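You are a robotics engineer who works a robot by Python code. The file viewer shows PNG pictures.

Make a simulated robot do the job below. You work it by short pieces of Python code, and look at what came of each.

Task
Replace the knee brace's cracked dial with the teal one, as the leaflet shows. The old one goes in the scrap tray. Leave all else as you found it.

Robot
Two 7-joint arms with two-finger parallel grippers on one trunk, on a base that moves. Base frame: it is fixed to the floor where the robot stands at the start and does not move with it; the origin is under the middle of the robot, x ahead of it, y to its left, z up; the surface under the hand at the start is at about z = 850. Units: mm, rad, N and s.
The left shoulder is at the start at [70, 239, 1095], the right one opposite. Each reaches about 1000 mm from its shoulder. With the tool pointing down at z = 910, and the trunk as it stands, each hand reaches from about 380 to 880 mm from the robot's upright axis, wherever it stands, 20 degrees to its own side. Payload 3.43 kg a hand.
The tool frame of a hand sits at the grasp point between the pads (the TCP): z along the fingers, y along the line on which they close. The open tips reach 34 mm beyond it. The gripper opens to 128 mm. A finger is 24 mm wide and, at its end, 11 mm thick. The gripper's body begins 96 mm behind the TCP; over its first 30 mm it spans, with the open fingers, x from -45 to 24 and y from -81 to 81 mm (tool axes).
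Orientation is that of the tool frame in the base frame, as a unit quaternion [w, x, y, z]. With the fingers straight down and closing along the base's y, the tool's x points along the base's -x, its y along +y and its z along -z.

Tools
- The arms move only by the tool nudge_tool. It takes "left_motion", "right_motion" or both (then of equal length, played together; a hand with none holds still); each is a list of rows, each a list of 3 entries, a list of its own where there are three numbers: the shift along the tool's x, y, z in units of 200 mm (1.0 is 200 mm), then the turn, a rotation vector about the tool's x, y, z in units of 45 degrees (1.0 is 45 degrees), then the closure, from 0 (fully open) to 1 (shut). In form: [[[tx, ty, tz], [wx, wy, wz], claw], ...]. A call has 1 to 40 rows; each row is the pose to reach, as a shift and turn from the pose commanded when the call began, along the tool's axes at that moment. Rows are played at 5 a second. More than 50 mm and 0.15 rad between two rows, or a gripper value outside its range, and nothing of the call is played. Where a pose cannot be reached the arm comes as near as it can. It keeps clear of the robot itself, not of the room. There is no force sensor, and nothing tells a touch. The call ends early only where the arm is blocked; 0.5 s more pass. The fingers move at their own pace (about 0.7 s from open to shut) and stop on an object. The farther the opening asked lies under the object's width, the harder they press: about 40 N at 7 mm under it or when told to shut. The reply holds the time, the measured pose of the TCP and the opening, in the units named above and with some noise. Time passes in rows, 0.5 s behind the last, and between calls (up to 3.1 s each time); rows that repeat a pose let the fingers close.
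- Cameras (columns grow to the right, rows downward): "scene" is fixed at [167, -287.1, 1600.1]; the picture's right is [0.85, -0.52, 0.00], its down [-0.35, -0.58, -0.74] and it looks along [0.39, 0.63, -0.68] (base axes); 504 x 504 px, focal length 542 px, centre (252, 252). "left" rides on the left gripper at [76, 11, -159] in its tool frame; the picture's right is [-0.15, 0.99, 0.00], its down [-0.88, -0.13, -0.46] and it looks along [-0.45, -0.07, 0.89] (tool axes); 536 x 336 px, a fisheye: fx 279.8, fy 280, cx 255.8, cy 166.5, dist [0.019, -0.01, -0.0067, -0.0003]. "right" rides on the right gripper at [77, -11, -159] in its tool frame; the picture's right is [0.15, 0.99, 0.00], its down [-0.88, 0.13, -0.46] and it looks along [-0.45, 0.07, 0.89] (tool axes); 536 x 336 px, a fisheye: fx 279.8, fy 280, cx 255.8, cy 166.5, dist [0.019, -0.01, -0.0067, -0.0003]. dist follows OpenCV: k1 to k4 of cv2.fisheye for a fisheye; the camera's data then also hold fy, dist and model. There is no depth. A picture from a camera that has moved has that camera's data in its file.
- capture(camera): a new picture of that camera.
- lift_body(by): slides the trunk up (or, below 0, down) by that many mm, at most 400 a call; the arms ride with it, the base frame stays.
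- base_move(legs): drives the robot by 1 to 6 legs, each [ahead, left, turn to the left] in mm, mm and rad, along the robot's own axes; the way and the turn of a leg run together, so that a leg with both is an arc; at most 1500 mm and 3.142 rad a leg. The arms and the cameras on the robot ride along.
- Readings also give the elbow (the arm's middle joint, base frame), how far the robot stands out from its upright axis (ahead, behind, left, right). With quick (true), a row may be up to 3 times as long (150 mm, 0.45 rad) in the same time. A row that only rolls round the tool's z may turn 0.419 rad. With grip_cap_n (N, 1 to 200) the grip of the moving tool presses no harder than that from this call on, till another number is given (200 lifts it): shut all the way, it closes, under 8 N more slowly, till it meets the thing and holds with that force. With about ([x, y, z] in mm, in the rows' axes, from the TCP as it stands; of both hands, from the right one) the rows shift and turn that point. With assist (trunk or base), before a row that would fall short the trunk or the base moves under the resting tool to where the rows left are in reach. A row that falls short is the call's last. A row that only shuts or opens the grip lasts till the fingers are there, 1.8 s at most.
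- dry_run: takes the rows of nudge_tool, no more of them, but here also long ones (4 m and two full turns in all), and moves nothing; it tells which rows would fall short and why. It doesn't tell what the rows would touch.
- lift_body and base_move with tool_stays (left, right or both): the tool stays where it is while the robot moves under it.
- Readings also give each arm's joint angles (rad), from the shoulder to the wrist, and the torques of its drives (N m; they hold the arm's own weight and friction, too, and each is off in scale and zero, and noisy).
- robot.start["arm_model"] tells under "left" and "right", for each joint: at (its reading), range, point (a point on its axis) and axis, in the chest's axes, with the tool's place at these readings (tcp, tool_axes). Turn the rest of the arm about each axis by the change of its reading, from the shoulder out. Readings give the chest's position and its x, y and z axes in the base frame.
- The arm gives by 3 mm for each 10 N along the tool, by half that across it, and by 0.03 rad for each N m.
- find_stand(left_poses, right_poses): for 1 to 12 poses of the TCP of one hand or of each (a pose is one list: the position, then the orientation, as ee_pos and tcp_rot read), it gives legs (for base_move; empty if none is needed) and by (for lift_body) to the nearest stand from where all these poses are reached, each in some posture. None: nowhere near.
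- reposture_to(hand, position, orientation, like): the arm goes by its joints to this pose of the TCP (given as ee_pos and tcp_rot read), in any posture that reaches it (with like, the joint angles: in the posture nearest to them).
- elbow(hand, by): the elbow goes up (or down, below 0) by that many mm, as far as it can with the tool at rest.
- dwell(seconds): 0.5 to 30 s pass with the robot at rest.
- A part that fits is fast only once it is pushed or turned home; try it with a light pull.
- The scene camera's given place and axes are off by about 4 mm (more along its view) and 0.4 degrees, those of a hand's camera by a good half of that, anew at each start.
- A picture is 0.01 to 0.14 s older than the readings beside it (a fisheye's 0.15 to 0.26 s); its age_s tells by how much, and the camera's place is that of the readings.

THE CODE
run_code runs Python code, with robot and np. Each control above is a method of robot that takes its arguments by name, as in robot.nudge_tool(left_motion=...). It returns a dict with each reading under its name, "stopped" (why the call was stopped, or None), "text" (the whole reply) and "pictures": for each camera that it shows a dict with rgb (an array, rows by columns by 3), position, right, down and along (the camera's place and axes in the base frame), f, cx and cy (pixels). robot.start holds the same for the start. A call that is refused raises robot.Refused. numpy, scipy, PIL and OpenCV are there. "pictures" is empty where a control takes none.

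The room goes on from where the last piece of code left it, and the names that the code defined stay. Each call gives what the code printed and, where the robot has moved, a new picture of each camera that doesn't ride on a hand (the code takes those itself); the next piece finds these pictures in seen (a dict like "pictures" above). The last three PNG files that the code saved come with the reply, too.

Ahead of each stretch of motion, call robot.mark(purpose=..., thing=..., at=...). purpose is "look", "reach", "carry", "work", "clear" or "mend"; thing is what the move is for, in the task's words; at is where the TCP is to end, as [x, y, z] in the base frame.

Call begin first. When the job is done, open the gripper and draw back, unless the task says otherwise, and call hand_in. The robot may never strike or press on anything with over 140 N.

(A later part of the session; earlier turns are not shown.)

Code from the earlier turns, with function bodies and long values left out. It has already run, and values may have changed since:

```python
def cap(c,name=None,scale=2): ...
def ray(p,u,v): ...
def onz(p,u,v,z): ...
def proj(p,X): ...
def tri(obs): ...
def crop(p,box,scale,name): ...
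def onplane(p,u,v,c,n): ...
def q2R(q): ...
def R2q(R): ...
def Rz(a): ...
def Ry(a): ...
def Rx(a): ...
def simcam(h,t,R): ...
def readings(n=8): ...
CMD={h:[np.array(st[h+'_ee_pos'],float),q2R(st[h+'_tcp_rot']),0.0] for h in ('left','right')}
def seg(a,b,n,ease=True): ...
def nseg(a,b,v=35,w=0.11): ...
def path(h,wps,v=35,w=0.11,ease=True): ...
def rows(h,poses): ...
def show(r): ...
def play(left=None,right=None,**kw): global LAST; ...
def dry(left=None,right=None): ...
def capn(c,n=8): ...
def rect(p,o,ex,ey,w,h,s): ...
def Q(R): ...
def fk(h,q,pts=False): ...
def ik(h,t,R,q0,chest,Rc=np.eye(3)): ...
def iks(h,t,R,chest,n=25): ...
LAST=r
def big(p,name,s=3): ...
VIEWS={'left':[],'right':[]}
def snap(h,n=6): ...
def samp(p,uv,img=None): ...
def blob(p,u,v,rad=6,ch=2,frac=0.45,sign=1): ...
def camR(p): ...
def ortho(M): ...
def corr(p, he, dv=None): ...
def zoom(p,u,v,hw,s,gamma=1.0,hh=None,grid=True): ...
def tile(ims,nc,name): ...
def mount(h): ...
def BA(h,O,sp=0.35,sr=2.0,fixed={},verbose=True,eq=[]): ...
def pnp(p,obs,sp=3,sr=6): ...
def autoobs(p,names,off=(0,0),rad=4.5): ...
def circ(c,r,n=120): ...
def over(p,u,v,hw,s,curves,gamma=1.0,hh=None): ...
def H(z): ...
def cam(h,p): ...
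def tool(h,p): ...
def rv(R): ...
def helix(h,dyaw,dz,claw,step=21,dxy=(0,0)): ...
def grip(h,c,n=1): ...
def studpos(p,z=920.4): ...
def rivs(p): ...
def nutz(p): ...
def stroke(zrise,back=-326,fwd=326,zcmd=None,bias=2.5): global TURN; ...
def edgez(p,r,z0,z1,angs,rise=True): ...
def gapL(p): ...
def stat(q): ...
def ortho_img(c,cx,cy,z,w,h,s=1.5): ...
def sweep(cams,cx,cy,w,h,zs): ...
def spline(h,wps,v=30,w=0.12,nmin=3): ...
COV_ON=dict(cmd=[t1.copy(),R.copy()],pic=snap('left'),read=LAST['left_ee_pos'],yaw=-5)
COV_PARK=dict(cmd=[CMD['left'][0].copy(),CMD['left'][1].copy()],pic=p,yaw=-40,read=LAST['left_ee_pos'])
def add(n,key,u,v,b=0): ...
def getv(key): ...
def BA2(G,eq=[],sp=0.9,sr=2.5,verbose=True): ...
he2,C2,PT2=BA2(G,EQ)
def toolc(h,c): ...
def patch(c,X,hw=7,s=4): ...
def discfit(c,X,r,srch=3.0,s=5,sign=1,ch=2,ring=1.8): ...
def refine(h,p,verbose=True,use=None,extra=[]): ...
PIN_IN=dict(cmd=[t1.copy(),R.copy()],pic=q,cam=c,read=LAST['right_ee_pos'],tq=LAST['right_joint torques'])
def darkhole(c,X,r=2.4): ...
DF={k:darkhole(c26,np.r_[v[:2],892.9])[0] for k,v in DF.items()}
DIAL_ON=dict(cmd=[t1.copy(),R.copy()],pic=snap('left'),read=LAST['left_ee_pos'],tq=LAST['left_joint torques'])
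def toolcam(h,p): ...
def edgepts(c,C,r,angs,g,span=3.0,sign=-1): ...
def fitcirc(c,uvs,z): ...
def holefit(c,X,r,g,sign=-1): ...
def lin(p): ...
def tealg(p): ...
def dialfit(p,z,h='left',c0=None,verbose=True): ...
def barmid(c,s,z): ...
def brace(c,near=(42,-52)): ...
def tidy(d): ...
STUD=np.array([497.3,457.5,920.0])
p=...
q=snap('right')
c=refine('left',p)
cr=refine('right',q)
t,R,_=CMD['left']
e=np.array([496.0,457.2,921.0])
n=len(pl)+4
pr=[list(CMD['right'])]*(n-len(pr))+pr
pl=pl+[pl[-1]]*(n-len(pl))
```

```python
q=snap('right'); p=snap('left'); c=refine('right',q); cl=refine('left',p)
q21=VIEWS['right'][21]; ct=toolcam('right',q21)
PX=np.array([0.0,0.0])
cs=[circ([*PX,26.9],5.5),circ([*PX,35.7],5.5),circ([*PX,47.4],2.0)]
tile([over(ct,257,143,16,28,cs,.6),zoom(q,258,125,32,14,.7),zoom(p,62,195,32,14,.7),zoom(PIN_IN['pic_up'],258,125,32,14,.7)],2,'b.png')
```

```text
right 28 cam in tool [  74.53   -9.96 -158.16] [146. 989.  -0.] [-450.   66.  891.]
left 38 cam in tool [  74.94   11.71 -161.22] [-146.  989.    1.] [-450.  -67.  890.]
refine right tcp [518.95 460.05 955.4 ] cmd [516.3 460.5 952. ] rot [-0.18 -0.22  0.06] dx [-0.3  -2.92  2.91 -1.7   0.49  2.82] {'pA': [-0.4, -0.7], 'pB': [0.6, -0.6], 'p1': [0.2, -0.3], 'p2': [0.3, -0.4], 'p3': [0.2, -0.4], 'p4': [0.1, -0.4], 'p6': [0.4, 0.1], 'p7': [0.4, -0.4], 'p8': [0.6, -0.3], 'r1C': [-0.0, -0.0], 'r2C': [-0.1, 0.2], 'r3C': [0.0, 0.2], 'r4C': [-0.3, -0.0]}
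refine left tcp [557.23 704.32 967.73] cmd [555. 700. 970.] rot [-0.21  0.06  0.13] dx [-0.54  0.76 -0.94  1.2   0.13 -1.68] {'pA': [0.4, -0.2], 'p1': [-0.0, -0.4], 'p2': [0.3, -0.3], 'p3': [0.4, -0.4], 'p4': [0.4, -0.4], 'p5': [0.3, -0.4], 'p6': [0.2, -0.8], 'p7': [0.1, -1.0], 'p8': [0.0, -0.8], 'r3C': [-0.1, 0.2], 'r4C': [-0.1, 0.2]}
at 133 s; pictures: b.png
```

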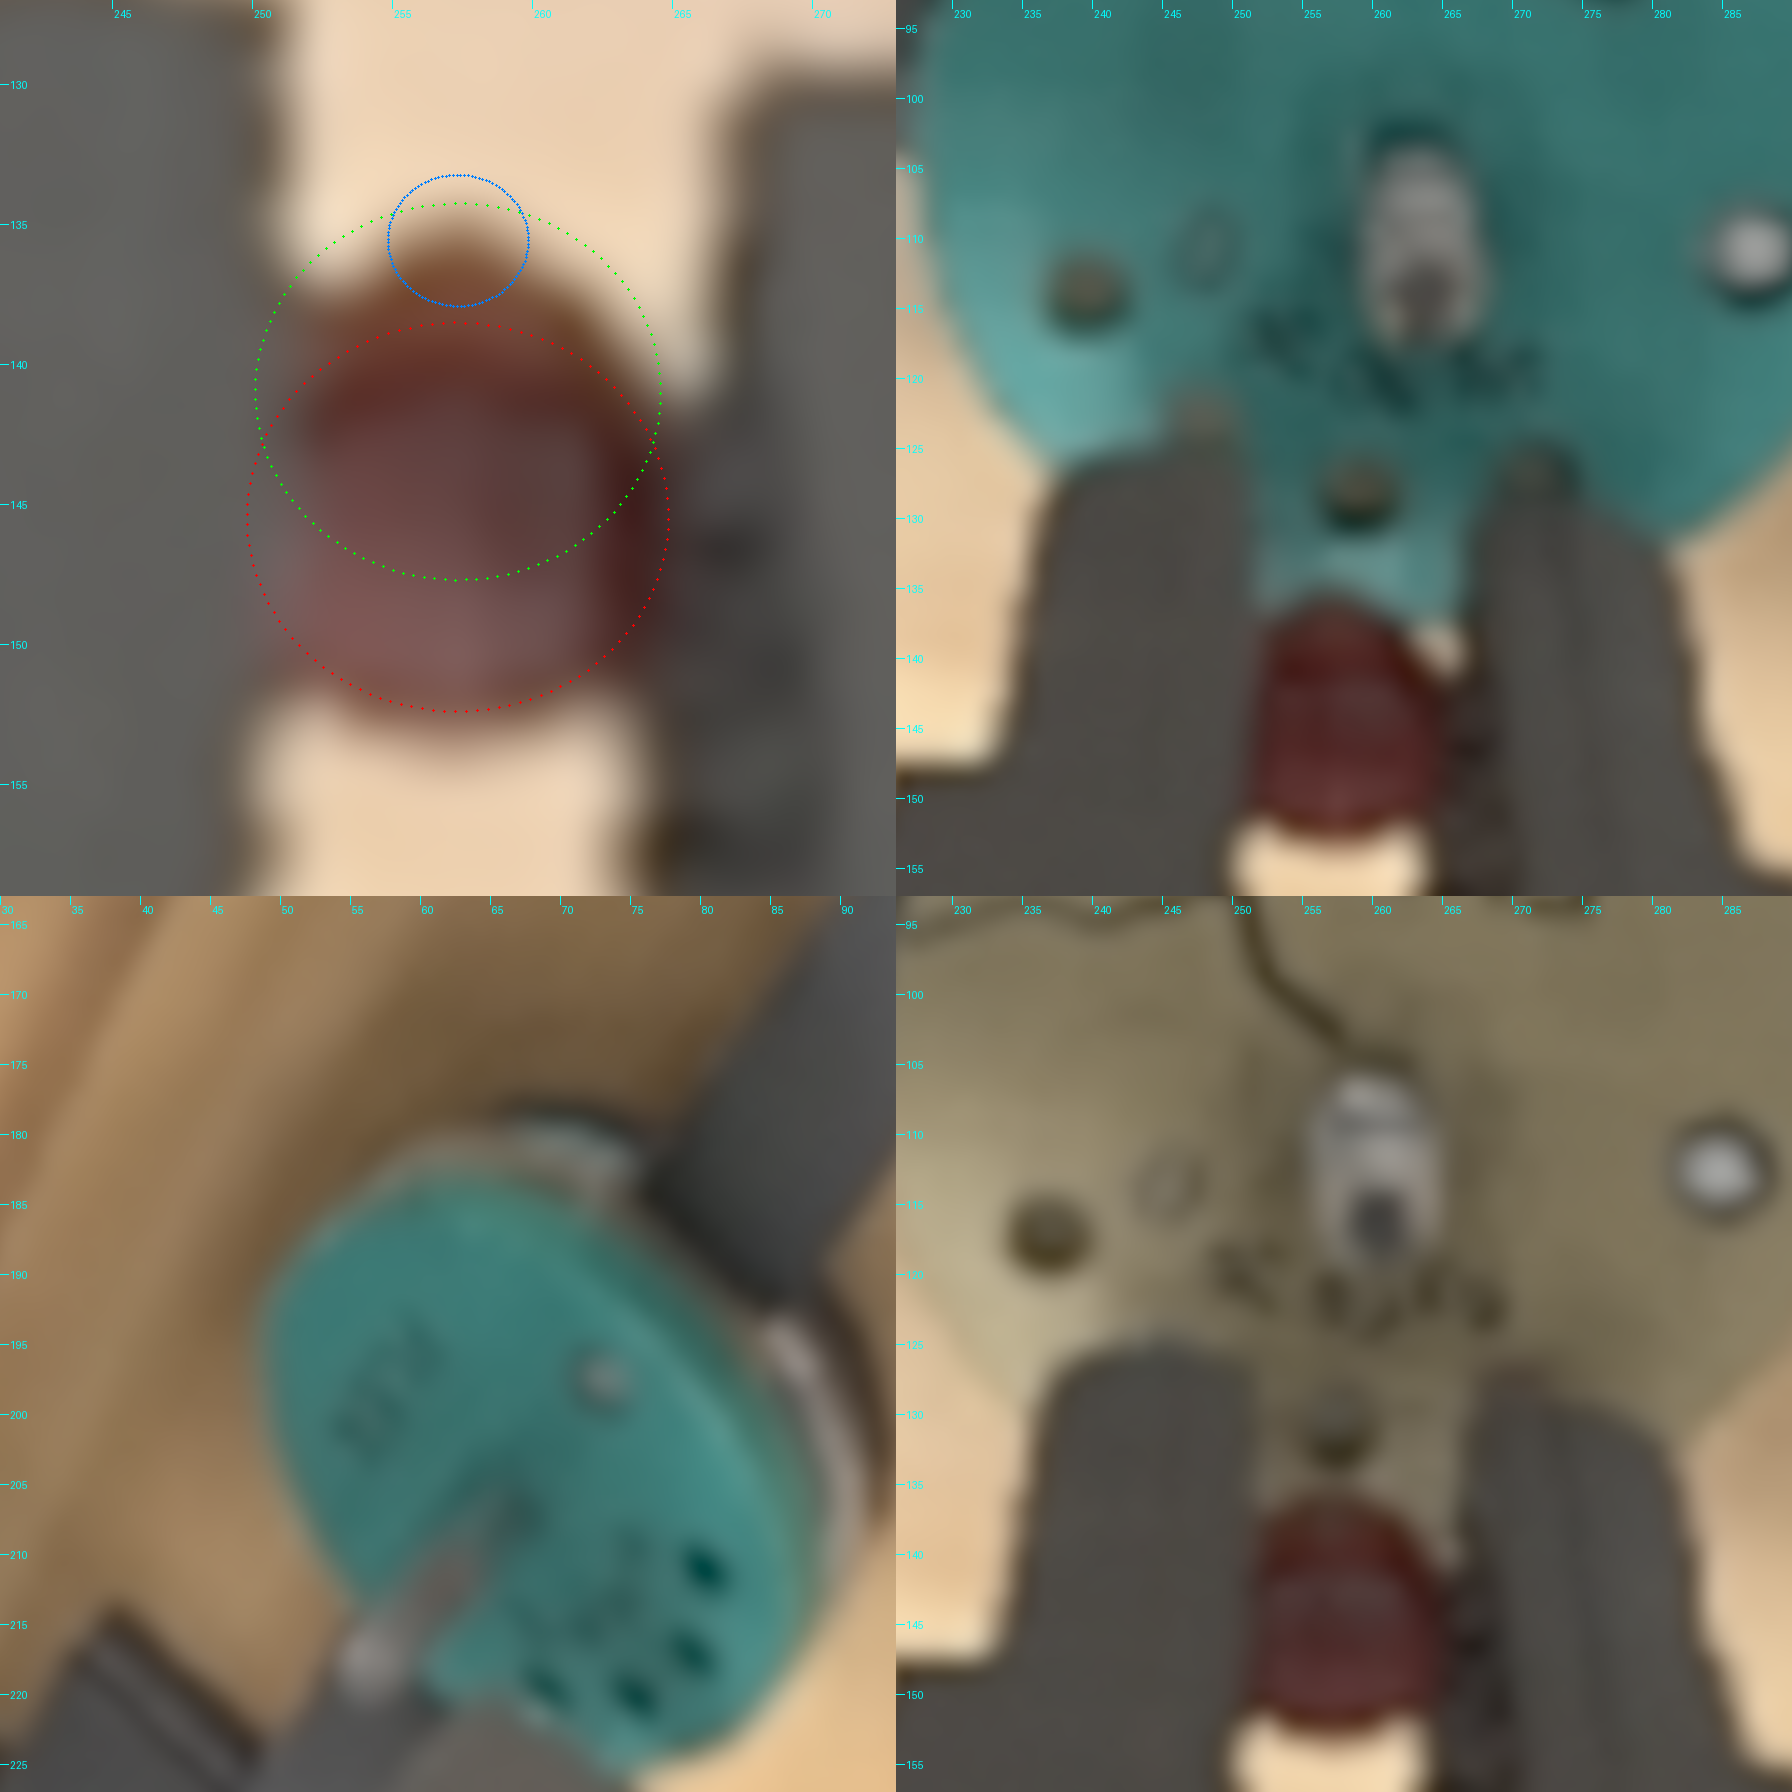

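```python
PINT=np.array([-0.9,0,47.4])
def pinerr(q,verbose=True):
    c=refine('right',q,False); tip=c['T']+c['TR']@PINT; g=tealg(q); out={}
    for k in ('h60','h0','key'):
        try:
            X,sc=discfit(c,DF[k],2.4 if k!='key' else 3,srch=2.5,sign=-1,ch=[-1,.5,.5],ring=1.0); X2,rr,sd=holefit(c,X,2.4 if k!='key' else 3,g,sign=1); out[k]=X2
            print(k,X-DF[k],round(sc,2),X2-DF[k],round(rr,2),round(sd,2))
        except Exception as e: print(k,e)
    print('tcp',c['T'],'err',c['T']-q['cmd'][0],'tip',tip); return c,tip,out
c,tip,o=pinerr(q)
c_,tip_,o_=PIN_IN['cam_up'],None,None; print('old: tip',c_['T']+c_['TR']@PINT,'hole',onz(c_,257.3,131.2,892.9)); c_=PIN_IN['cam']; print('seated tip',c_['T']+c_['TR']@PINT)
print('hole now',onz(c,259.0,128.5,892.9))
```

```text
h60 [-0.6  -1.54  0.  ] 0.93 [-0.55 -1.47  0.  ] 2.37 0.03
h0 [-1.45 -0.71  0.  ] 0.93 [-1.3  -0.79  0.  ] 2.4 0.02
key [ 0.01 -0.3   0.  ] 0.93 [ 0.04 -0.24  0.  ] 3.0 0.02
tcp [518.95 460.05 955.4 ] err [ 2.65 -0.45  3.4 ] tip [520.02 460.06 908.  ]
old: tip [518.47 462.36 905.83] hole [518.48 462.42 892.9 ]
seated tip [518.21 461.48 881.17]
hole now [518.07 460.92 892.9 ]
at 133 s; pictures: none, as the robot has not moved
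```

```python
t,R,_=CMD['right']
r=play(right=path('right',[(t+[-2.2,0.3,-11.0],R,1,4)]))
q=snap('right'); c,tip,o=pinerr(q); 
tile([over(c,258,130,26,17,[circ(tip,2),circ(np.r_[tip[:2],892.9],2.4)],.6)],1,'b.png')
```

```text
t 134.7 stopped None
left [556.5 703.9 966.4] err [ 1.5  3.9 -3.6] rot err deg [-0.31  0.19  0.12] w 74.0 q [1.787, 1.103, -1.566, 1.747, 1.703, -1.745, 0.166] tq [19.56, -5.19, 8.78, -0.98, 0.38, -0.02, 0.31]
right [514.6 462.3 941.9] err [0.5 1.5 0.9] rot err deg [-0.09 -0.24 -0.07] w 10.7 q [1.744, -0.143, -1.557, 1.4, -1.408, 1.59, -1.773] tq [26.5, 2.96, 9.81, -0.52, 0.05, -0.2, -0.04]
right 29 cam in tool [  75.53  -10.38 -157.06] [148. 989.  -0.] [-449.   68.  891.]
h60 [0.93 0.31 0.  ] 0.68 [-0.37 -0.21  0.  ] 2.81 0.26
h0 [-1.61 -0.4   0.  ] 0.88 [-1.41 -0.93  0.  ] 2.31 0.14
key [ 0.03 -0.1   0.  ] 0.92 [0.08 0.   0.  ] 2.93 0.03
tcp [514.81 461.84 941.97] err [0.71 1.04 0.97] tip [515.85 461.89 894.57]
at 135 s; pictures: scene, b.png
```

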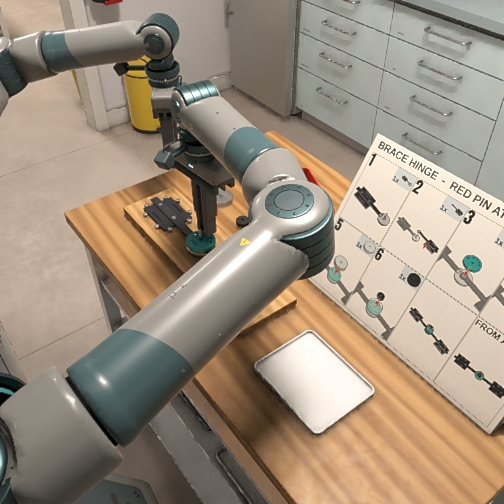

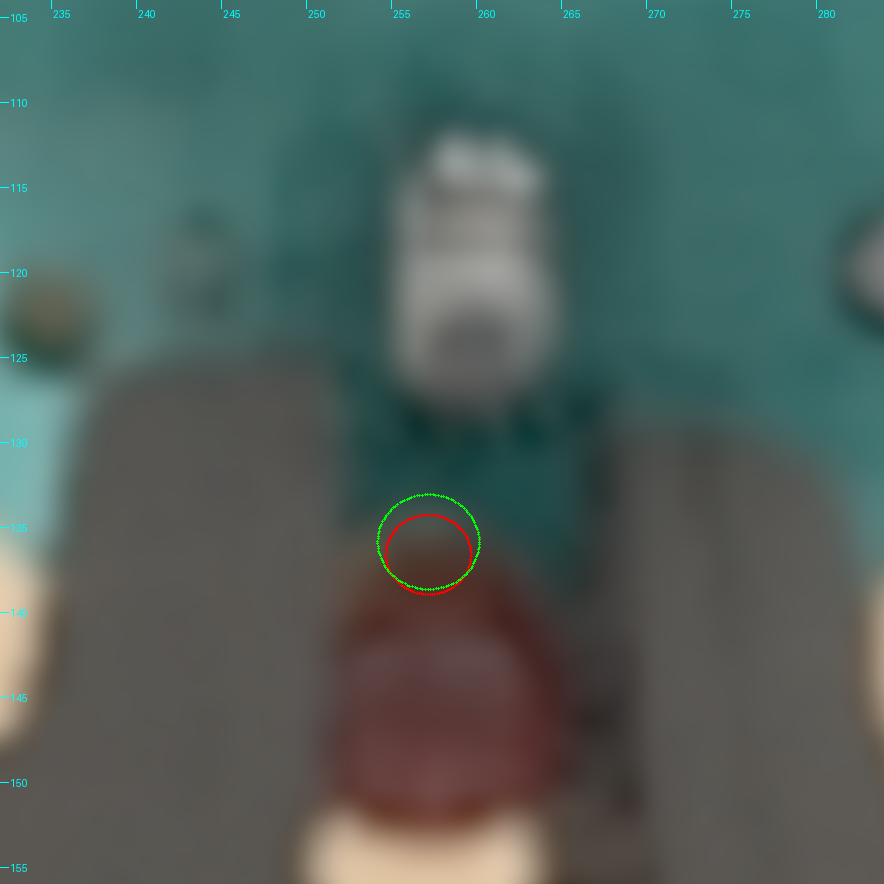

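```python
t,R,_=CMD['right']
r=play(right=path('right',[(t+[2.1,-0.8,0.3],R,1,2)]))
q=snap('right'); c,tip,o=pinerr(q); 
```

```text
t 135.4 stopped None
left [556.6 703.9 966.4] err [ 1.6  3.9 -3.6] rot err deg [-0.31  0.19  0.23] w 74.0 q [1.787, 1.103, -1.566, 1.747, 1.703, -1.745, 0.166] tq [19.7, -4.92, 9.24, -0.75, 0.4, 0.14, 0.31]
right [517.  461.2 941.4] err [0.8 1.2 0.1] rot err deg [-0.09 -0.24 -0.07] w 10.7 q [1.744, -0.141, -1.557, 1.395, -1.408, 1.59, -1.778] tq [26.57, 1.45, 8.66, -1.32, 0.1, 0.04, -0.06]
right 30 cam in tool [  74.83   -8.79 -158.67] [146. 989.   1.] [-450.   65.  891.]
h60 [1.6 0.2 0. ] 0.49 [ 0.11 -0.15  0.  ] 2.8 0.32
h0 [-1.42 -0.21  0.  ] 0.87 [-1.35 -0.75  0.  ] 2.37 0.17
key [0.03 0.16 0.  ] 0.92 [0.09 0.25 0.  ] 2.92 0.02
tcp [515.65 461.51 941.12] err [-0.55  1.51 -0.18] tip [516.71 461.52 893.72]
at 135 s; pictures: scene
```

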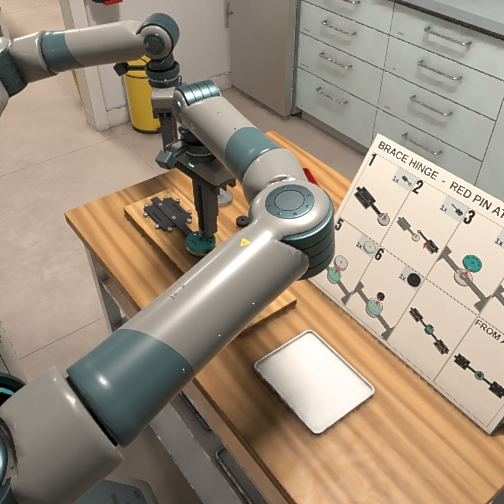

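```python
t,R,_=CMD['right']; t1=t+[1.1,-0.2,0.2]
robot.mark(purpose='work',thing='red pin',at=[516.9,461.3,928.6])
r=play(right=path('right',[(t1,R,1,2),(t1+[-0.3,0,-5.0],R,1,4)]))
q=snap('right'); c,tip,o=pinerr(q)
tile([over(c,258,130,26,17,[circ(tip,2),circ(np.r_[tip[:2],892.9],2.4)],.6)],1,'b.png')
```

```text
t 136.8 stopped None
left [556.6 703.9 966.4] err [ 1.6  3.9 -3.6] rot err deg [-0.31  0.19  0.12] w 74.0 q [1.787, 1.103, -1.566, 1.747, 1.703, -1.745, 0.166] tq [19.68, -4.54, 9.43, -0.34, 0.34, 0.02, 0.28]
right [515.8 461.6 937.3] err [-1.2  1.8  0.8] rot err deg [-0.09 -0.24 -0.07] w 10.7 q [1.738, -0.141, -1.56, 1.396, -1.412, 1.587, -1.778] tq [26.15, 1.74, 9.55, -1.8, -0.06, -0.17, -0.1]
right 31 cam in tool [  74.48  -10.78 -159.76] [146. 989.  -1.] [-450.   67.  891.]
h60 [ 2.2  -1.84  0.  ] 0.79 [ 0.98 -2.17  0.  ] 2.66 0.32
h0 [-1.98 -0.69  0.  ] 0.88 [-1.94 -1.22  0.  ] 2.38 0.16
key [ 0.1  -0.15  0.  ] 0.91 [ 0.07 -0.1   0.  ] 2.91 0.04
tcp [517.3  460.31 938.38] err [0.3  0.51 1.88] tip [518.36 460.38 890.98]
at 137 s; pictures: scene, b.png
```

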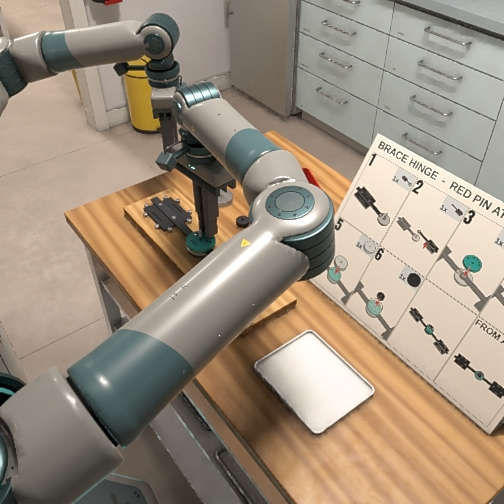

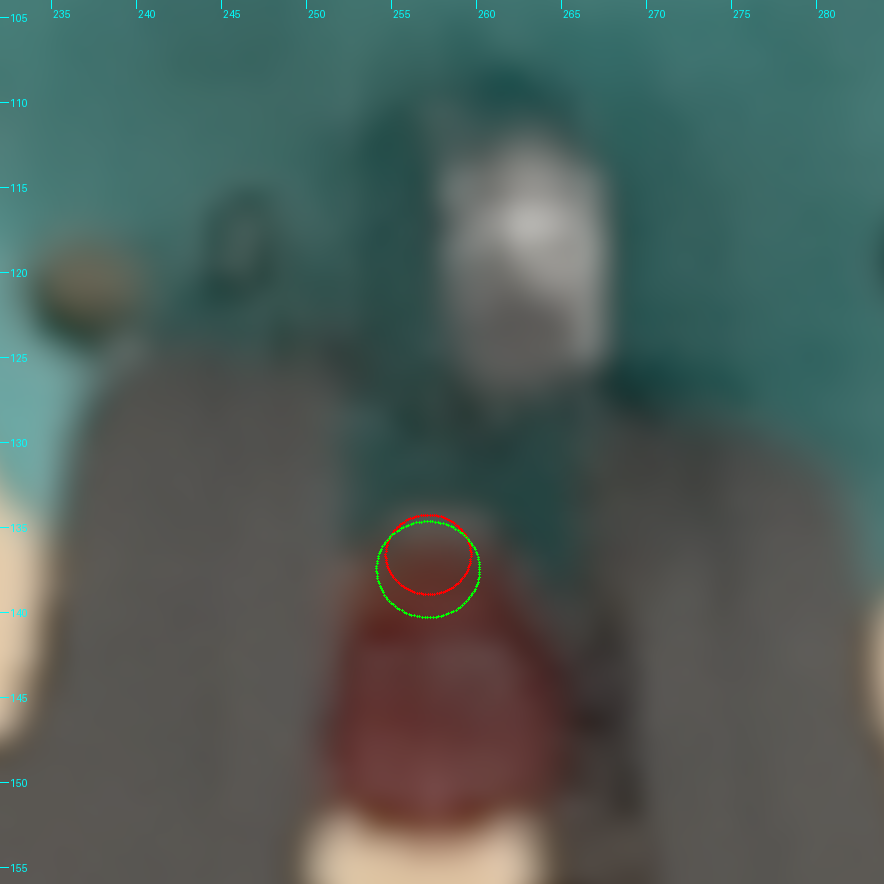

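```python
t,R,_=CMD['right']
r=play(right=path('right',[(t+[-0.6,0.5,-7.0],R,1,4)]))
q=snap('right'); c,tip,o=pinerr(q)
if c['T'][2]<933:
    t,R,_=CMD['right']
    r=play(right=path('right',[(t+[-0.1,0,-5.0],R,1,3)]))
    q=snap('right'); c,tip,o=pinerr(q)
tile([zoom(q,258,125,36,12,.6),zoom(PIN_IN['pic'],258,125,36,12,.6)],2,'b.png')
```

```text
t 138.0 stopped None
left [556.6 703.9 966.3] err [ 1.6  3.9 -3.7] rot err deg [-0.31  0.19  0.12] w 74.0 q [1.787, 1.103, -1.566, 1.747, 1.703, -1.745, 0.166] tq [19.41, -5.02, 9.34, -0.67, 0.32, 0.09, 0.28]
right [517.6 461.9 929.7] err [1.2 1.6 0.2] rot err deg [-0.1  -0.12 -0.07] w 10.7 q [1.728, -0.143, -1.569, 1.396, -1.421, 1.578, -1.777] tq [26.25, 0.71, 9.98, -0.76, -0.07, -0.04, 0.04]
right 32 cam in tool [  76.31   -9.56 -158.92] [146. 989.   1.] [-450.   66.  890.]
h60 [-0.22 -1.84  0.  ] 0.63 [-1.08 -2.45  0.  ] 2.72 0.45
h0 [-1.86 -0.64  0.  ] 0.79 [-1.86 -1.19  0.  ] 2.32 0.21
key [ 0.22 -0.14  0.  ] 0.92 [ 0.21 -0.08  0.  ] 2.91 0.04
tcp [517.24 461.4  931.45] err [0.84 1.1  1.95] tip [518.25 461.42 884.05]
t 138.7 stopped None
left [556.2 703.5 966.8] err [ 1.2  3.5 -3.2] rot err deg [-0.22  0.06  0.12] w 74.0 q [1.785, 1.103, -1.566, 1.747, 1.702, -1.745, 0.166] tq [19.61, -4.62, 8.53, -1.04, 0.21, 0.15, 0.38]
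right [517.5 462.  928.3] err [1.2 1.7 3.8] rot err deg [ 0.13 -0.22 -0.07] w 10.7 q [1.724, -0.141, -1.569, 1.398, -1.424, 1.574, -1.777] tq [22.94, -0.19, 6.91, 0.25, 0.01, -0.61, 0.01]
right 33 cam in tool [  76.39  -10.91 -159.54] [147. 989.   2.] [-450.   65.  891.]
h60 [-1.43 -2.72  0.  ] 0.53 [-2.52 -3.14  0.  ] 2.85 0.41
h0 [-1.67 -0.39  0.  ] 0.65 [-1.71 -1.16  0.  ] 2.32 0.34
key [-0.05 -0.18  0.  ] 0.93 [-0.13 -0.11  0.  ] 2.93 0.06
tcp [516.93 460.81 928.79] err [0.63 0.51 4.29] tip [517.99 461.   881.39]
at 139 s; pictures: scene, b.png
```

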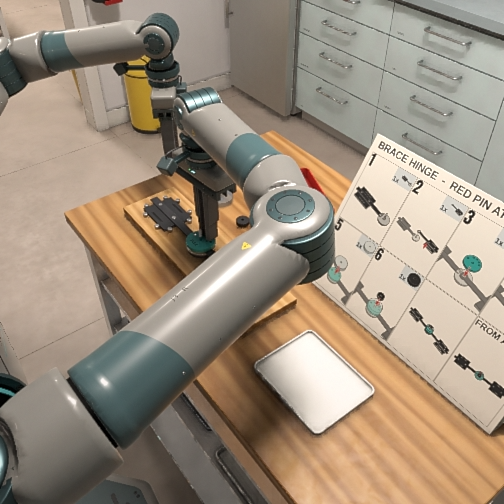

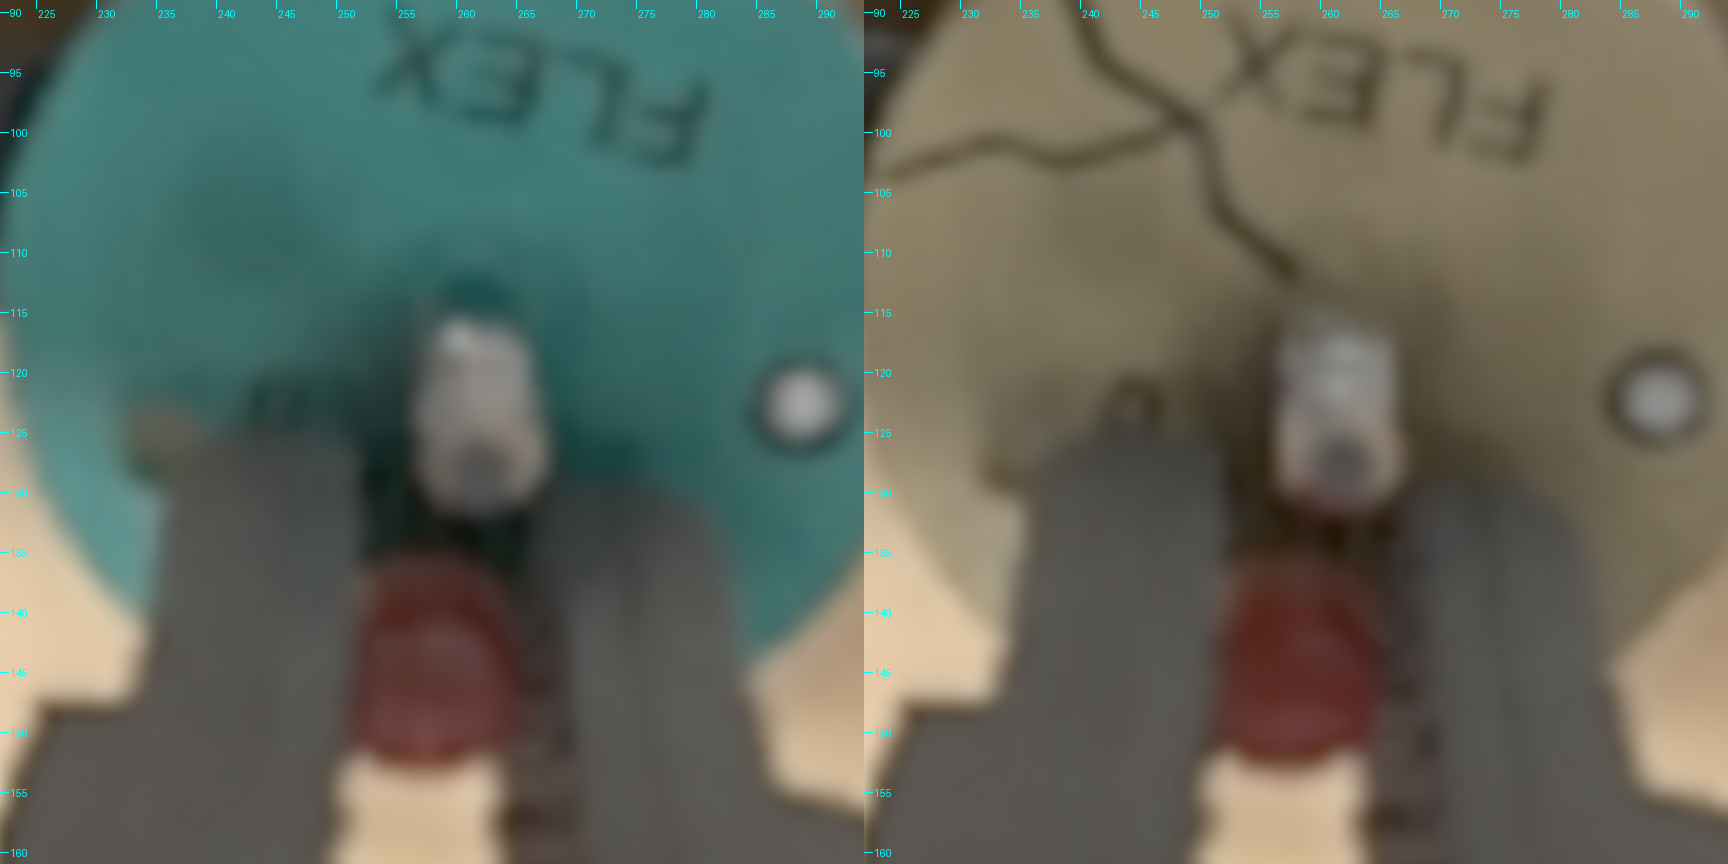

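```python
t,R,_=CMD['right']; e=t+[0,0,3.0]
robot.mark(purpose='clear',thing='red pin',at=[520,200,1000])
r=play(right=[[e,R,1.0],[e,R,0.82],[e,R,0.82]],grip_cap_n=200)
r=play(right=spline('right',[(e+[0.5,0.8,14],10.4,0.82),([518,461,966],10.4,0.8)]))
q=snap('right')
robot.mark(purpose='reach',thing='cover',at=[620,605,887])
pr=spline('right',[([519,430,985],10.4,0.7),([520,300,998],10.4,0.55),([520,200,1000],10.4,0.5)],v=34)
pl=spline('left',[([590,650,965],-35,0.4),([619,605.5,925],-40,0.4),([619.8,605,900],-40,0.41),([619.8,605,886.3],-40,0.42)],v=22)
n=len(pl)+3; pl=[list(CMD['left'])]*3+pl; pr=pr+[pr[-1]]*(n-len(pr))
print(n,[round(a[0][1]-b[0][1]) for a,b in zip(pl,pr)])
tile([zoom(q,260,105,40,12,.7)],1,'a.png')
```

```text
t 139.4 stopped None
left [556.4 704.  966.4] err [ 1.4  4.  -3.6] rot err deg [-0.31  0.19  0.23] w 74.0 q [1.785, 1.103, -1.566, 1.747, 1.703, -1.745, 0.166] tq [20.09, -5.52, 9.31, -0.5, 0.42, 0.01, 0.42]
right [517.9 462.4 928.3] err [1.6 2.1 0.8] rot err deg [-0.12  0.1  -0.19] w 22.9 q [1.724, -0.141, -1.567, 1.395, -1.421, 1.576, -1.78] tq [25.53, 1.48, 8.57, -1.01, -0.26, -0.31, 0.0]
t 141.4 stopped None
left [556.6 703.9 966.4] err [ 1.6  3.9 -3.6] rot err deg [-0.31  0.19  0.12] w 74.0 q [1.787, 1.103, -1.566, 1.747, 1.703, -1.745, 0.166] tq [20.23, -4.45, 8.53, -0.5, 0.41, -0.01, 0.32]
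right [518.  463.2 966.2] err [-0.   2.2  0.2] rot err deg [-0.25  0.21 -0.19] w 25.4 q [1.773, -0.15, -1.527, 1.36, -1.379, 1.625, -1.799] tq [27.79, 1.55, 9.07, -0.5, -0.05, 0.04, 0.03]
right 34 cam in tool [  74.81  -11.   -158.54] [148. 989.  -1.] [-452.   69.  889.]
13 [248, 268, 294, 315, 331, 347, 362, 375, 394, 405, 405, 405, 405]
at 141 s; pictures: scene, a.png
```

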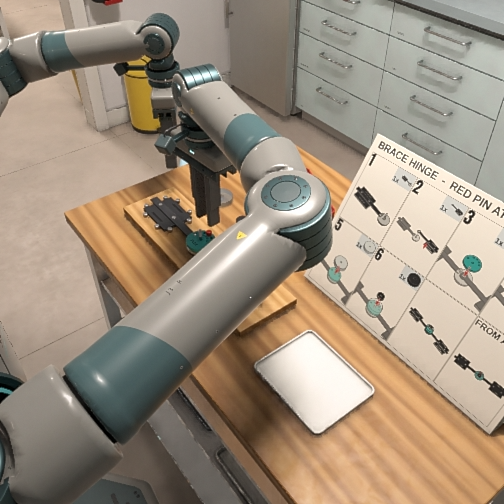

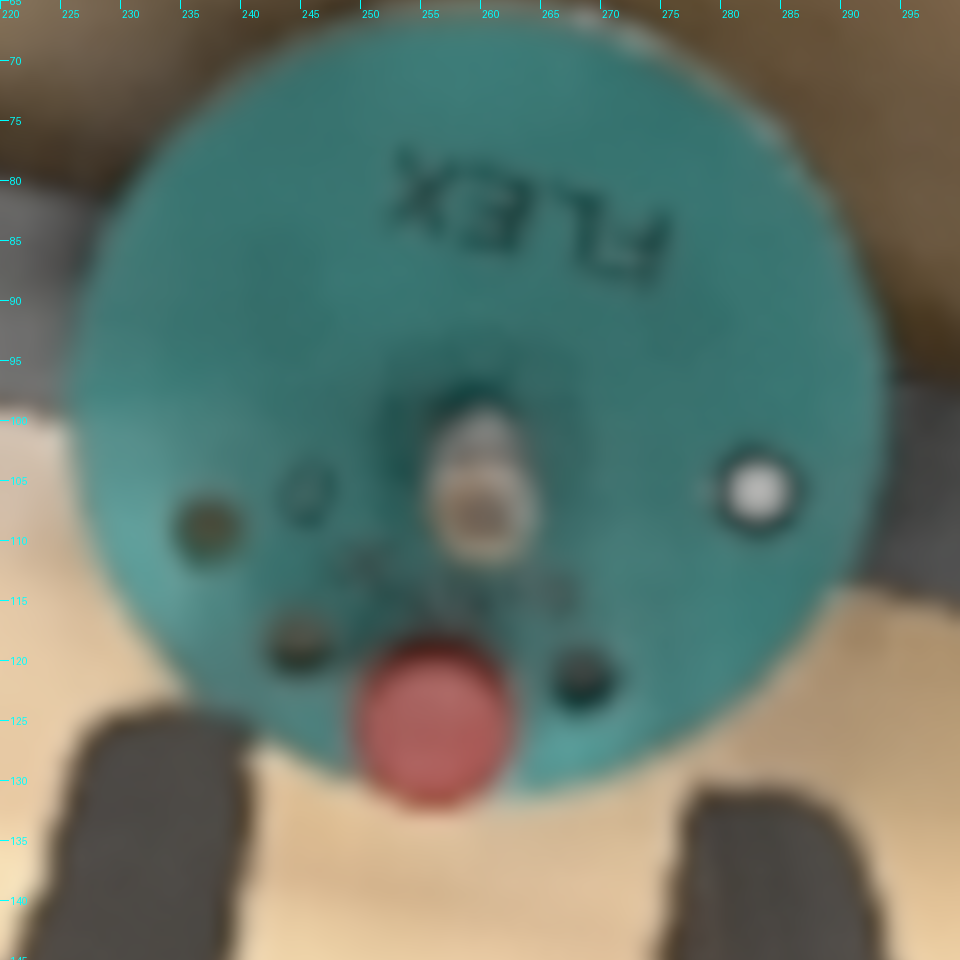

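```python
r=play(left=pl,right=pr)
```

```text
t 144.3 stopped None
left [621.4 606.6 884.7] err [ 1.6  1.6 -1.6] rot err deg [-0.32  0.12 -0.24] w 75.0 q [1.646, 0.874, -1.606, 1.646, 1.621, -1.587, 0.068] tq [23.18, -2.67, 9.38, -0.22, 0.3, 0.17, 0.42]
right [ 518.9  201.1 1000.6] err [-1.1  1.1  0.6] rot err deg [-0.09 -0.24 -0.07] w 63.2 q [1.805, 0.454, -1.477, 1.885, -1.316, 1.689, -1.864] tq [25.91, -1.5, 9.07, -1.17, 0.08, -0.06, -0.05]
at 144 s; pictures: scene
```

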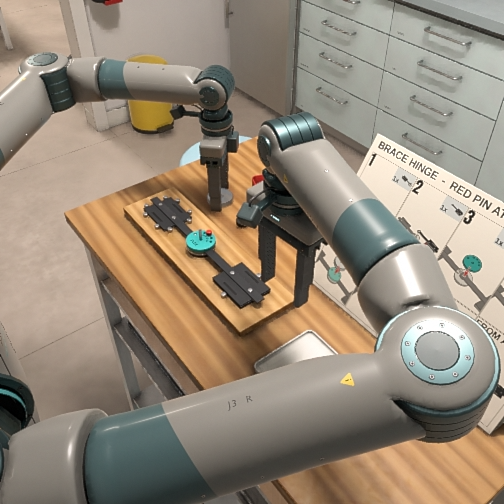

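```python
p=snap('left'); q=snap('right'); c=refine('left',p); cr=refine('right',q); refine('left',COV_PARK['pic']); refine('left',COV_PARK['pic2']); refine('left',COV_ON['pic']);refine('left',COV_ON['pic_up'])
tile([zoom(p,260,142,48,9),zoom(COV_PARK['pic'],260,142,48,9),over(c,42,190,36,12,[circ(STUD,3),circ(np.r_[STUD[:2],892.9],29)],.8),over(cr,450,166,27,16,[circ(STUD,3),circ(np.r_[STUD[:2],892.9],29)],.8)],2,'b.png')
```

```text
left 39 cam in tool [  77.01   11.07 -160.52] [-143.  990.   -1.] [-449.  -64.  891.]
right 35 cam in tool [  75.01  -10.89 -158.66] [148. 989.   1.] [-449.   67.  891.]
refine left tcp [620.78 607.62 885.9 ] cmd [619.8 605.  886.3] rot [-0.2   0.16  0.08] dx [-0.    0.06 -0.1   0.24  0.48  2.2 ] {'p1': [-0.2, -0.6], 'p2': [-0.1, -0.5], 'p6': [0.8, -0.8], 'p7': [0.2, -1.0], 'p8': [-0.1, -0.8], 'r3C': [0.0, 0.3], 'r4C': [-0.1, 0.1]}
refine right tcp [ 519.53  201.86 1000.34] cmd [ 520.  200. 1000.] rot [-0.16 -0.22  0.1 ] dx [-0.69  0.19  0.22 -0.07  0.05  0.76] {'pA': [0.2, -0.3], 'pB': [0.3, -0.4], 'p1': [-0.1, -0.6], 'p2': [-0.4, -0.6], 'p3': [-0.1, -0.5], 'p4': [0.1, -0.5], 'p5': [-0.0, -0.0], 'p6': [0.0, 0.0], 'p7': [0.2, -0.2], 'p8': [0.2, -0.1], 'r1C': [-0.1, -0.1], 'r2C': [0.1, 0.3], 'r3C': [-0.2, 0.2], 'r4C': [0.1, 0.1]}
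refine left tcp [618.63 604.74 888.71] cmd [620. 605. 885.] rot [-0.24 -0.01 -0.02] dx [ 0.2  -0.28  1.44 -0.24  0.54  2.55] {'p1': [0.0, 0.1], 'p2': [-0.1, 0.1], 'p6': [0.0, -0.1], 'p7': [-0.1, -0.4], 'p8': [-0.1, -0.2], 'r3C': [-0.0, 0.1], 'r4C': [0.0, -0.1]}
refine left tcp [618.99 605.76 883.83] cmd [620. 605. 886.] rot [-0.21  0.01 -0.1 ] dx [-1.97  1.93 -0.77  0.13 -0.05 -0.26] {'p1': [-0.0, 0.0], 'p2': [-0.1, 0.1], 'p6': [-0.0, -0.2], 'p7': [-0.1, -0.6], 'p8': [-0.1, -0.2], 'r3C': [0.0, 0.0]}
refine left tcp [496.47 456.91 930.61] cmd [495.5 455.4 931. ] rot [ 0.03 -0.13  0.08] dx [ 0.74  0.38 -1.15 -0.57  0.2   0.86] {'pA': [-0.8, -0.2], 'pB': [-0.4, -0.3], 'p1': [-0.3, -0.4], 'p2': [-0.5, -0.6], 'p3': [-0.7, -0.4], 'p4': [-0.7, -0.2], 'p6': [-0.2, -0.5], 'p7': [-0.2, -0.8], 'p8': [-0.2, -0.6], 'r1C': [0.0, -0.1], 'r2C': [0.1, 0.2], 'r3C': [0.3, 0.1], 'r4C': [0.0, 0.2]}
refine left tcp [497.73 456.3  962.06] cmd [496.  455.9 965. ] rot [-0.14 -0.05  0.03] dx [-0.32 -1.   -1.15 -0.52  0.24 -2.1 ] {'pA': [-0.5, -0.0], 'pB': [-0.3, -0.3], 'p1': [-0.3, -0.5], 'p2': [-0.4, -0.6], 'p3': [-0.6, -0.1], 'p4': [-0.3, -0.3], 'p5': [-0.0, -0.2], 'p6': [0.1, -0.0], 'p7': [-0.3, -0.5], 'p8': [-0.3, -0.3], 'r1C': [-0.1, -0.1], 'r2C': [0.2, 0.2], 'r3C': [0.2, 0.1], 'r4C': [0.0, 0.2]}
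at 144 s; pictures: b.png
```

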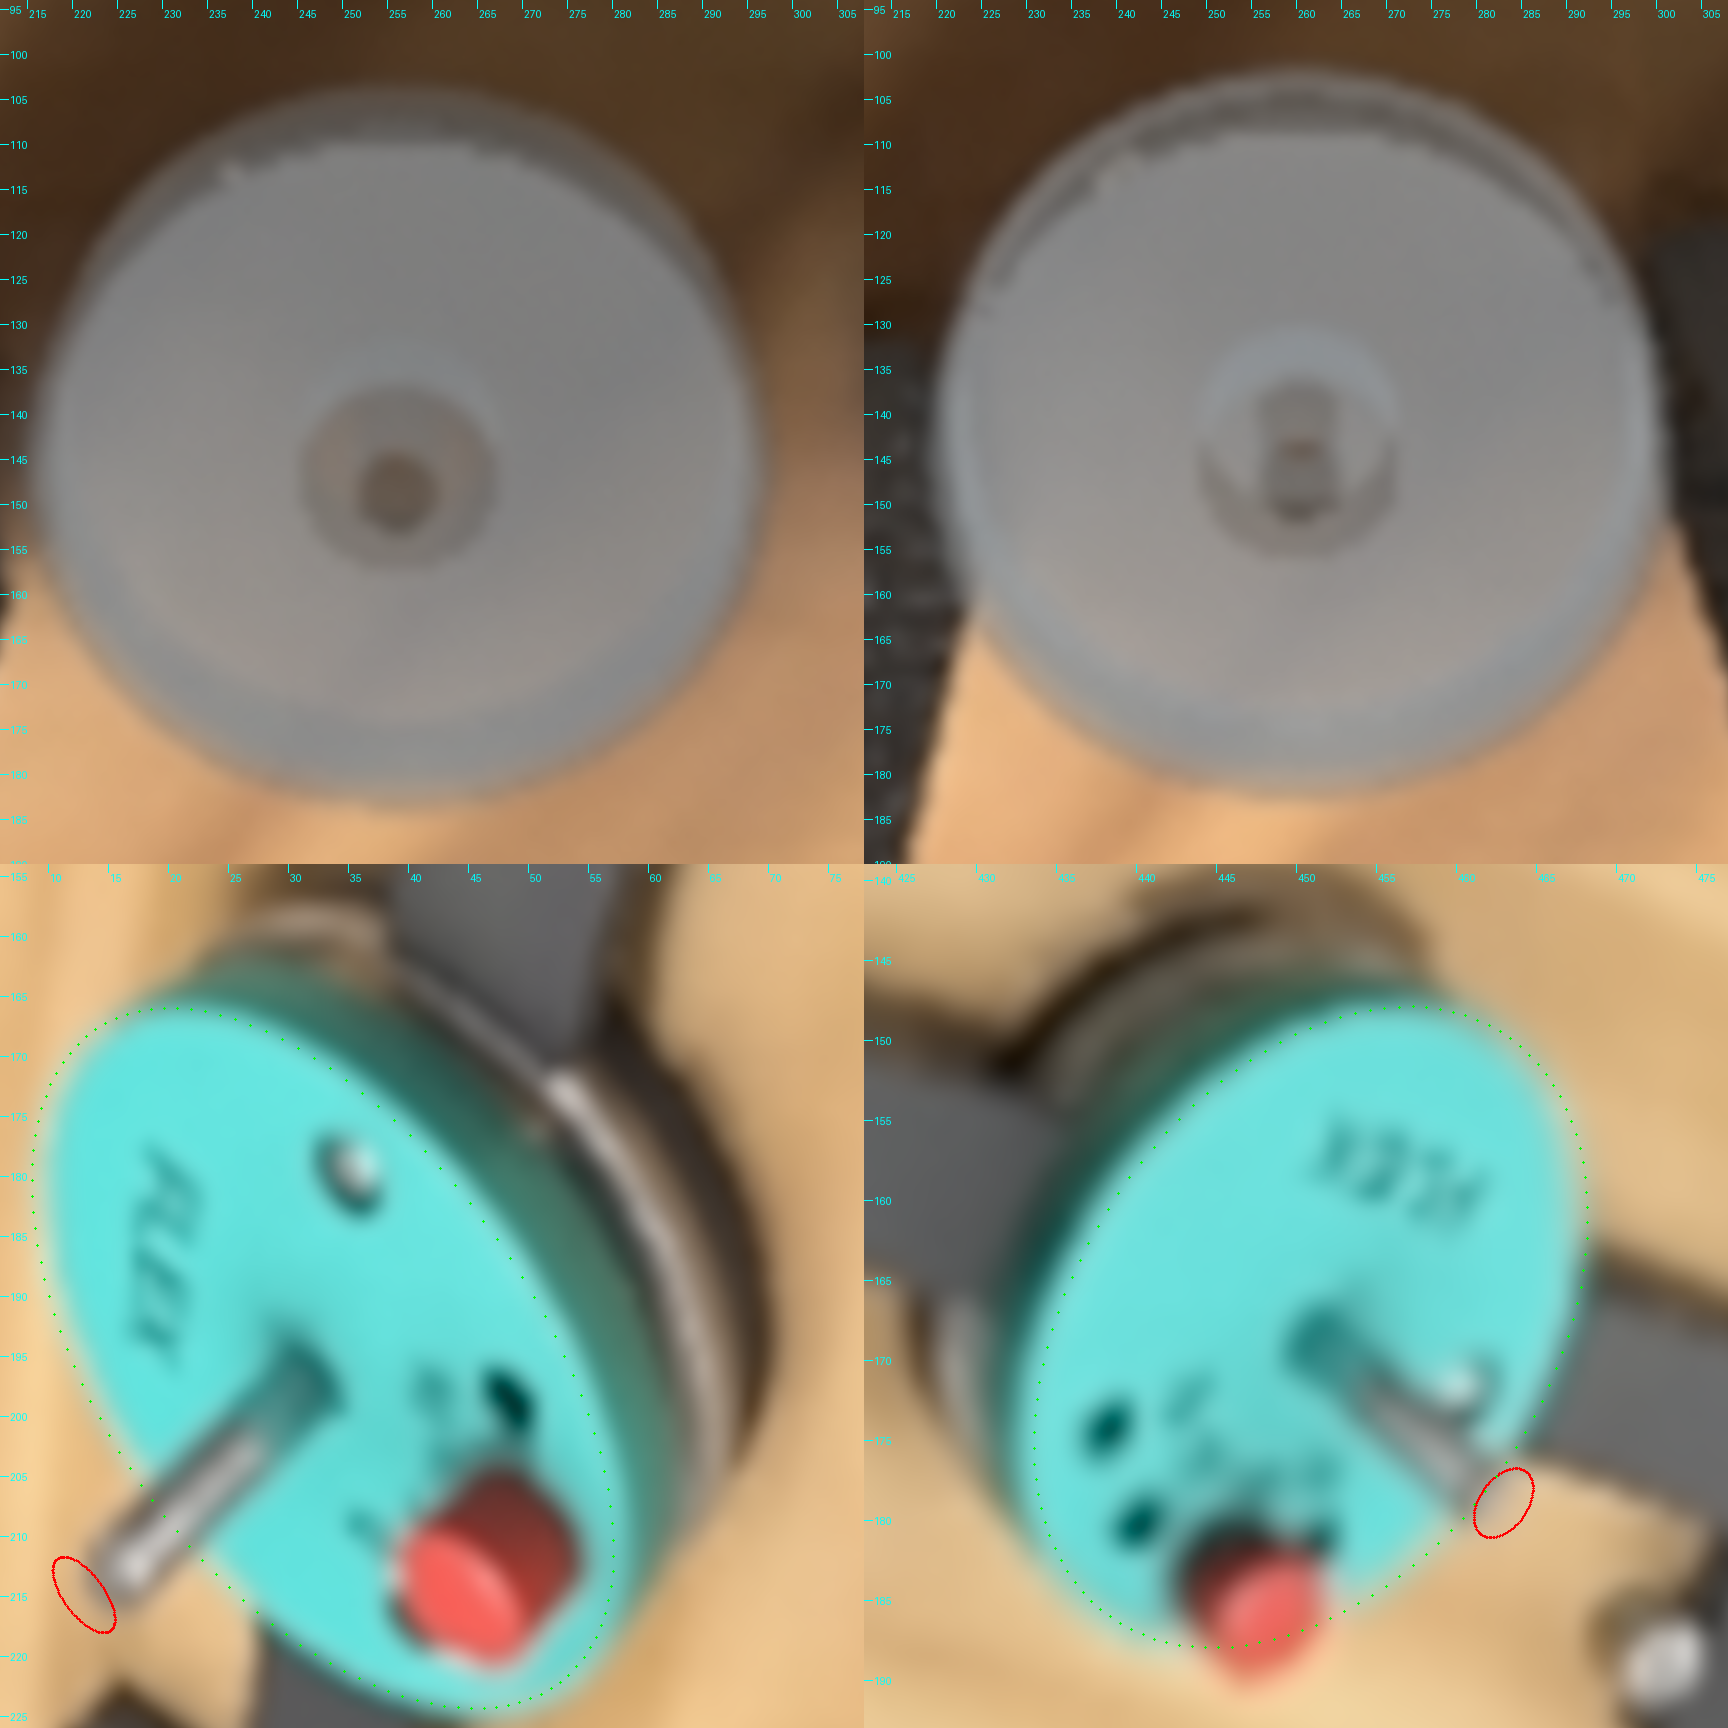

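```python
t,R,_=CMD['left']; t1=t+R@np.array([0,-3.2,-0.5])
r=play(left=[[t1,R,0.45],[t1,R,0.47],[t1,R,1.0],[t1,R,1.0],[t1,R,1.0]],grip_cap_n=20)
robot.mark(purpose='carry',thing='cover',at=[497.4,457.5,931])
pl=spline('left',[(t1+[0,0,25],-40,1),([600,583,958],-35,1),([515,478,985],-8,1),([496.0,456.5,968],-5,1)],v=28)
r=play(left=pl)
```

```text
t 146.2 stopped None
left [619.  603.7 885.5] err [ 1.26  1.15 -1.3 ] rot err deg [-0.14  0.29 -0.13] w 57.2 q [1.646, 0.873, -1.604, 1.655, 1.623, -1.59, 0.079] tq [23.29, -1.59, 9.21, 0.05, 0.32, 0.22, 0.36]
right [ 518.9  201.2 1000.6] err [-1.1  1.2  0.6] rot err deg [-0.09 -0.24 -0.07] w 63.2 q [1.805, 0.454, -1.477, 1.883, -1.316, 1.689, -1.864] tq [25.71, -0.14, 9.61, -1.77, 0.19, -0.16, -0.1]
t 149.0 stopped None
left [498.2 456.6 968.3] err [2.2 0.1 0.3] rot err deg [-0.34  0.13  0.07] w 57.2 q [1.831, 0.74, -1.587, 2.063, 1.815, -1.614, 1.236] tq [22.01, -2.4, 8.56, -2.03, 0.59, 0.07, 0.31]
right [ 518.9  200.9 1000.7] err [-1.1  0.9  0.7] rot err deg [-0.09 -0.24 -0.07] w 63.2 q [1.803, 0.454, -1.478, 1.885, -1.318, 1.689, -1.864] tq [25.1, 0.08, 8.87, -1.78, 0.01, -0.08, -0.03]
at 149 s; pictures: scene
```

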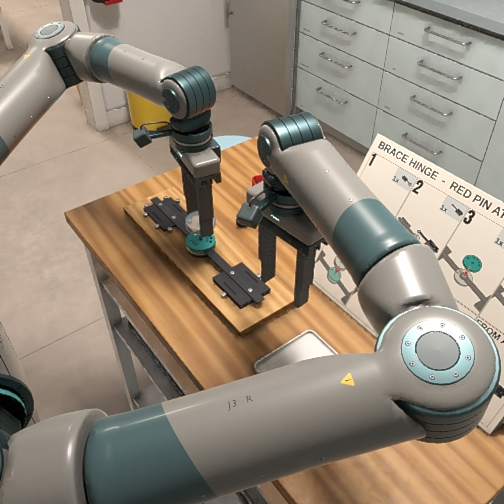

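```python
p=snap('left'); q=snap('right'); c=refine('left',p); cr=refine('right',q)
def covfit(p,z=23.3):
    ct=toolcam('left',p); g=p['f32'][...,2]; C=np.array([0,0,z])
    for sp in (3,2): C,r,sd=fitcirc(ct,edgepts(ct,C,29,np.r_[np.arange(125,236,5)],p['f32'][...,0]-p['f32'][...,2],span=sp,sign=1),z)
    return C,r,sd
for pp in (COV_ON['pic'],COV_ON['pic_up'],p): print(covfit(pp))
con=refine('left',COV_ON['pic'],False)
print('stud in tool when seated',con['TR'].T@(np.r_[497.6,457.3,906.5]-con['T']))
print(tidy(brace(c,(62,-62))),tidy(brace(con,(62,-62))))
tile([over(c,260,135,50,9,[circ(np.r_[STUD[:2],918.5],3),circ(np.r_[STUD[:2],892.9],29)]),zoom(COV_ON['pic_up'],260,135,50,9),zoom(q,462,178,32,14,.8)],2,'b.png')
```

```text
left 40 cam in tool [  77.3    11.05 -160.14] [-149.  989.   -1.] [-450.  -67.  890.]
right 36 cam in tool [  75.12  -10.97 -158.66] [149. 989.   1.] [-450.   67.  891.]
refine left tcp [498.51 456.3  968.57] cmd [496.  456.5 968. ] rot [-0.25  0.09 -0.26] dx [ 1.45 -0.13 -0.82  1.05 -0.07 -3.11] {'pA': [-0.2, -0.4], 'pB': [0.0, -0.5], 'p1': [0.1, -0.5], 'p2': [-0.2, -0.5], 'p3': [-0.2, -0.2], 'p4': [0.2, -0.3], 'p5': [0.6, -0.0], 'p6': [0.4, -0.1], 'p7': [0.1, -0.5], 'p8': [0.1, -0.5], 'r1C': [0.0, -0.1], 'r2C': [0.0, 0.1], 'r3C': [-0.1, 0.2], 'r4C': [-0.0, 0.2]}
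refine right tcp [ 519.64  201.68 1000.49] cmd [ 520.  200. 1000.] rot [-0.15 -0.25  0.13] dx [-0.56  0.26  0.22 -0.29  0.04  1.11] {'pA': [0.1, -0.4], 'pB': [0.3, -0.4], 'p1': [-0.1, -0.5], 'p2': [-0.3, -0.6], 'p3': [-0.1, -0.5], 'p4': [0.2, -0.4], 'p5': [-0.1, -0.1], 'r1C': [-0.1, -0.1], 'r2C': [0.2, 0.3], 'r3C': [-0.1, 0.1], 'r4C': [0.1, 0.1]}
(array([-0.46,  0.1 , 23.3 ]), np.float64(28.65257641142438), np.float64(0.06889221077239661))
(array([-1.58,  0.26, 23.3 ]), np.float64(28.16781923663906), np.float64(0.07960547067755452))
(array([-1.76,  0.19, 23.3 ]), np.float64(28.488134881413608), np.float64(0.05222234432217089))
stud in tool when seated [-1.04  0.47 24.11]
{'thigh': [[-0.3, 18.02], [-0.78, 19.36]], 'shin': [[-3.41, 19.62], [-1.98, 22.54]], 'r2C': [-0.16, 0.03, 0.93], 'r3C': [-0.12, 0.12, 0.93], 'p1': [0.39, -0.22, 0.92], 'p8': [0.43, -0.15, 0.93]} {'thigh': [[-0.19, 18.19], [-0.18, 18.1]], 'shin': [[-1.09, 20.95], [-2.57, 21.99]], 'r2C': [-0.18, -0.04, 0.92], 'r3C': [-0.18, -0.21, 0.93], 'p1': [0.41, 0.19, 0.91], 'p8': [0.61, 0.09, 0.92]}
at 149 s; pictures: b.png
```

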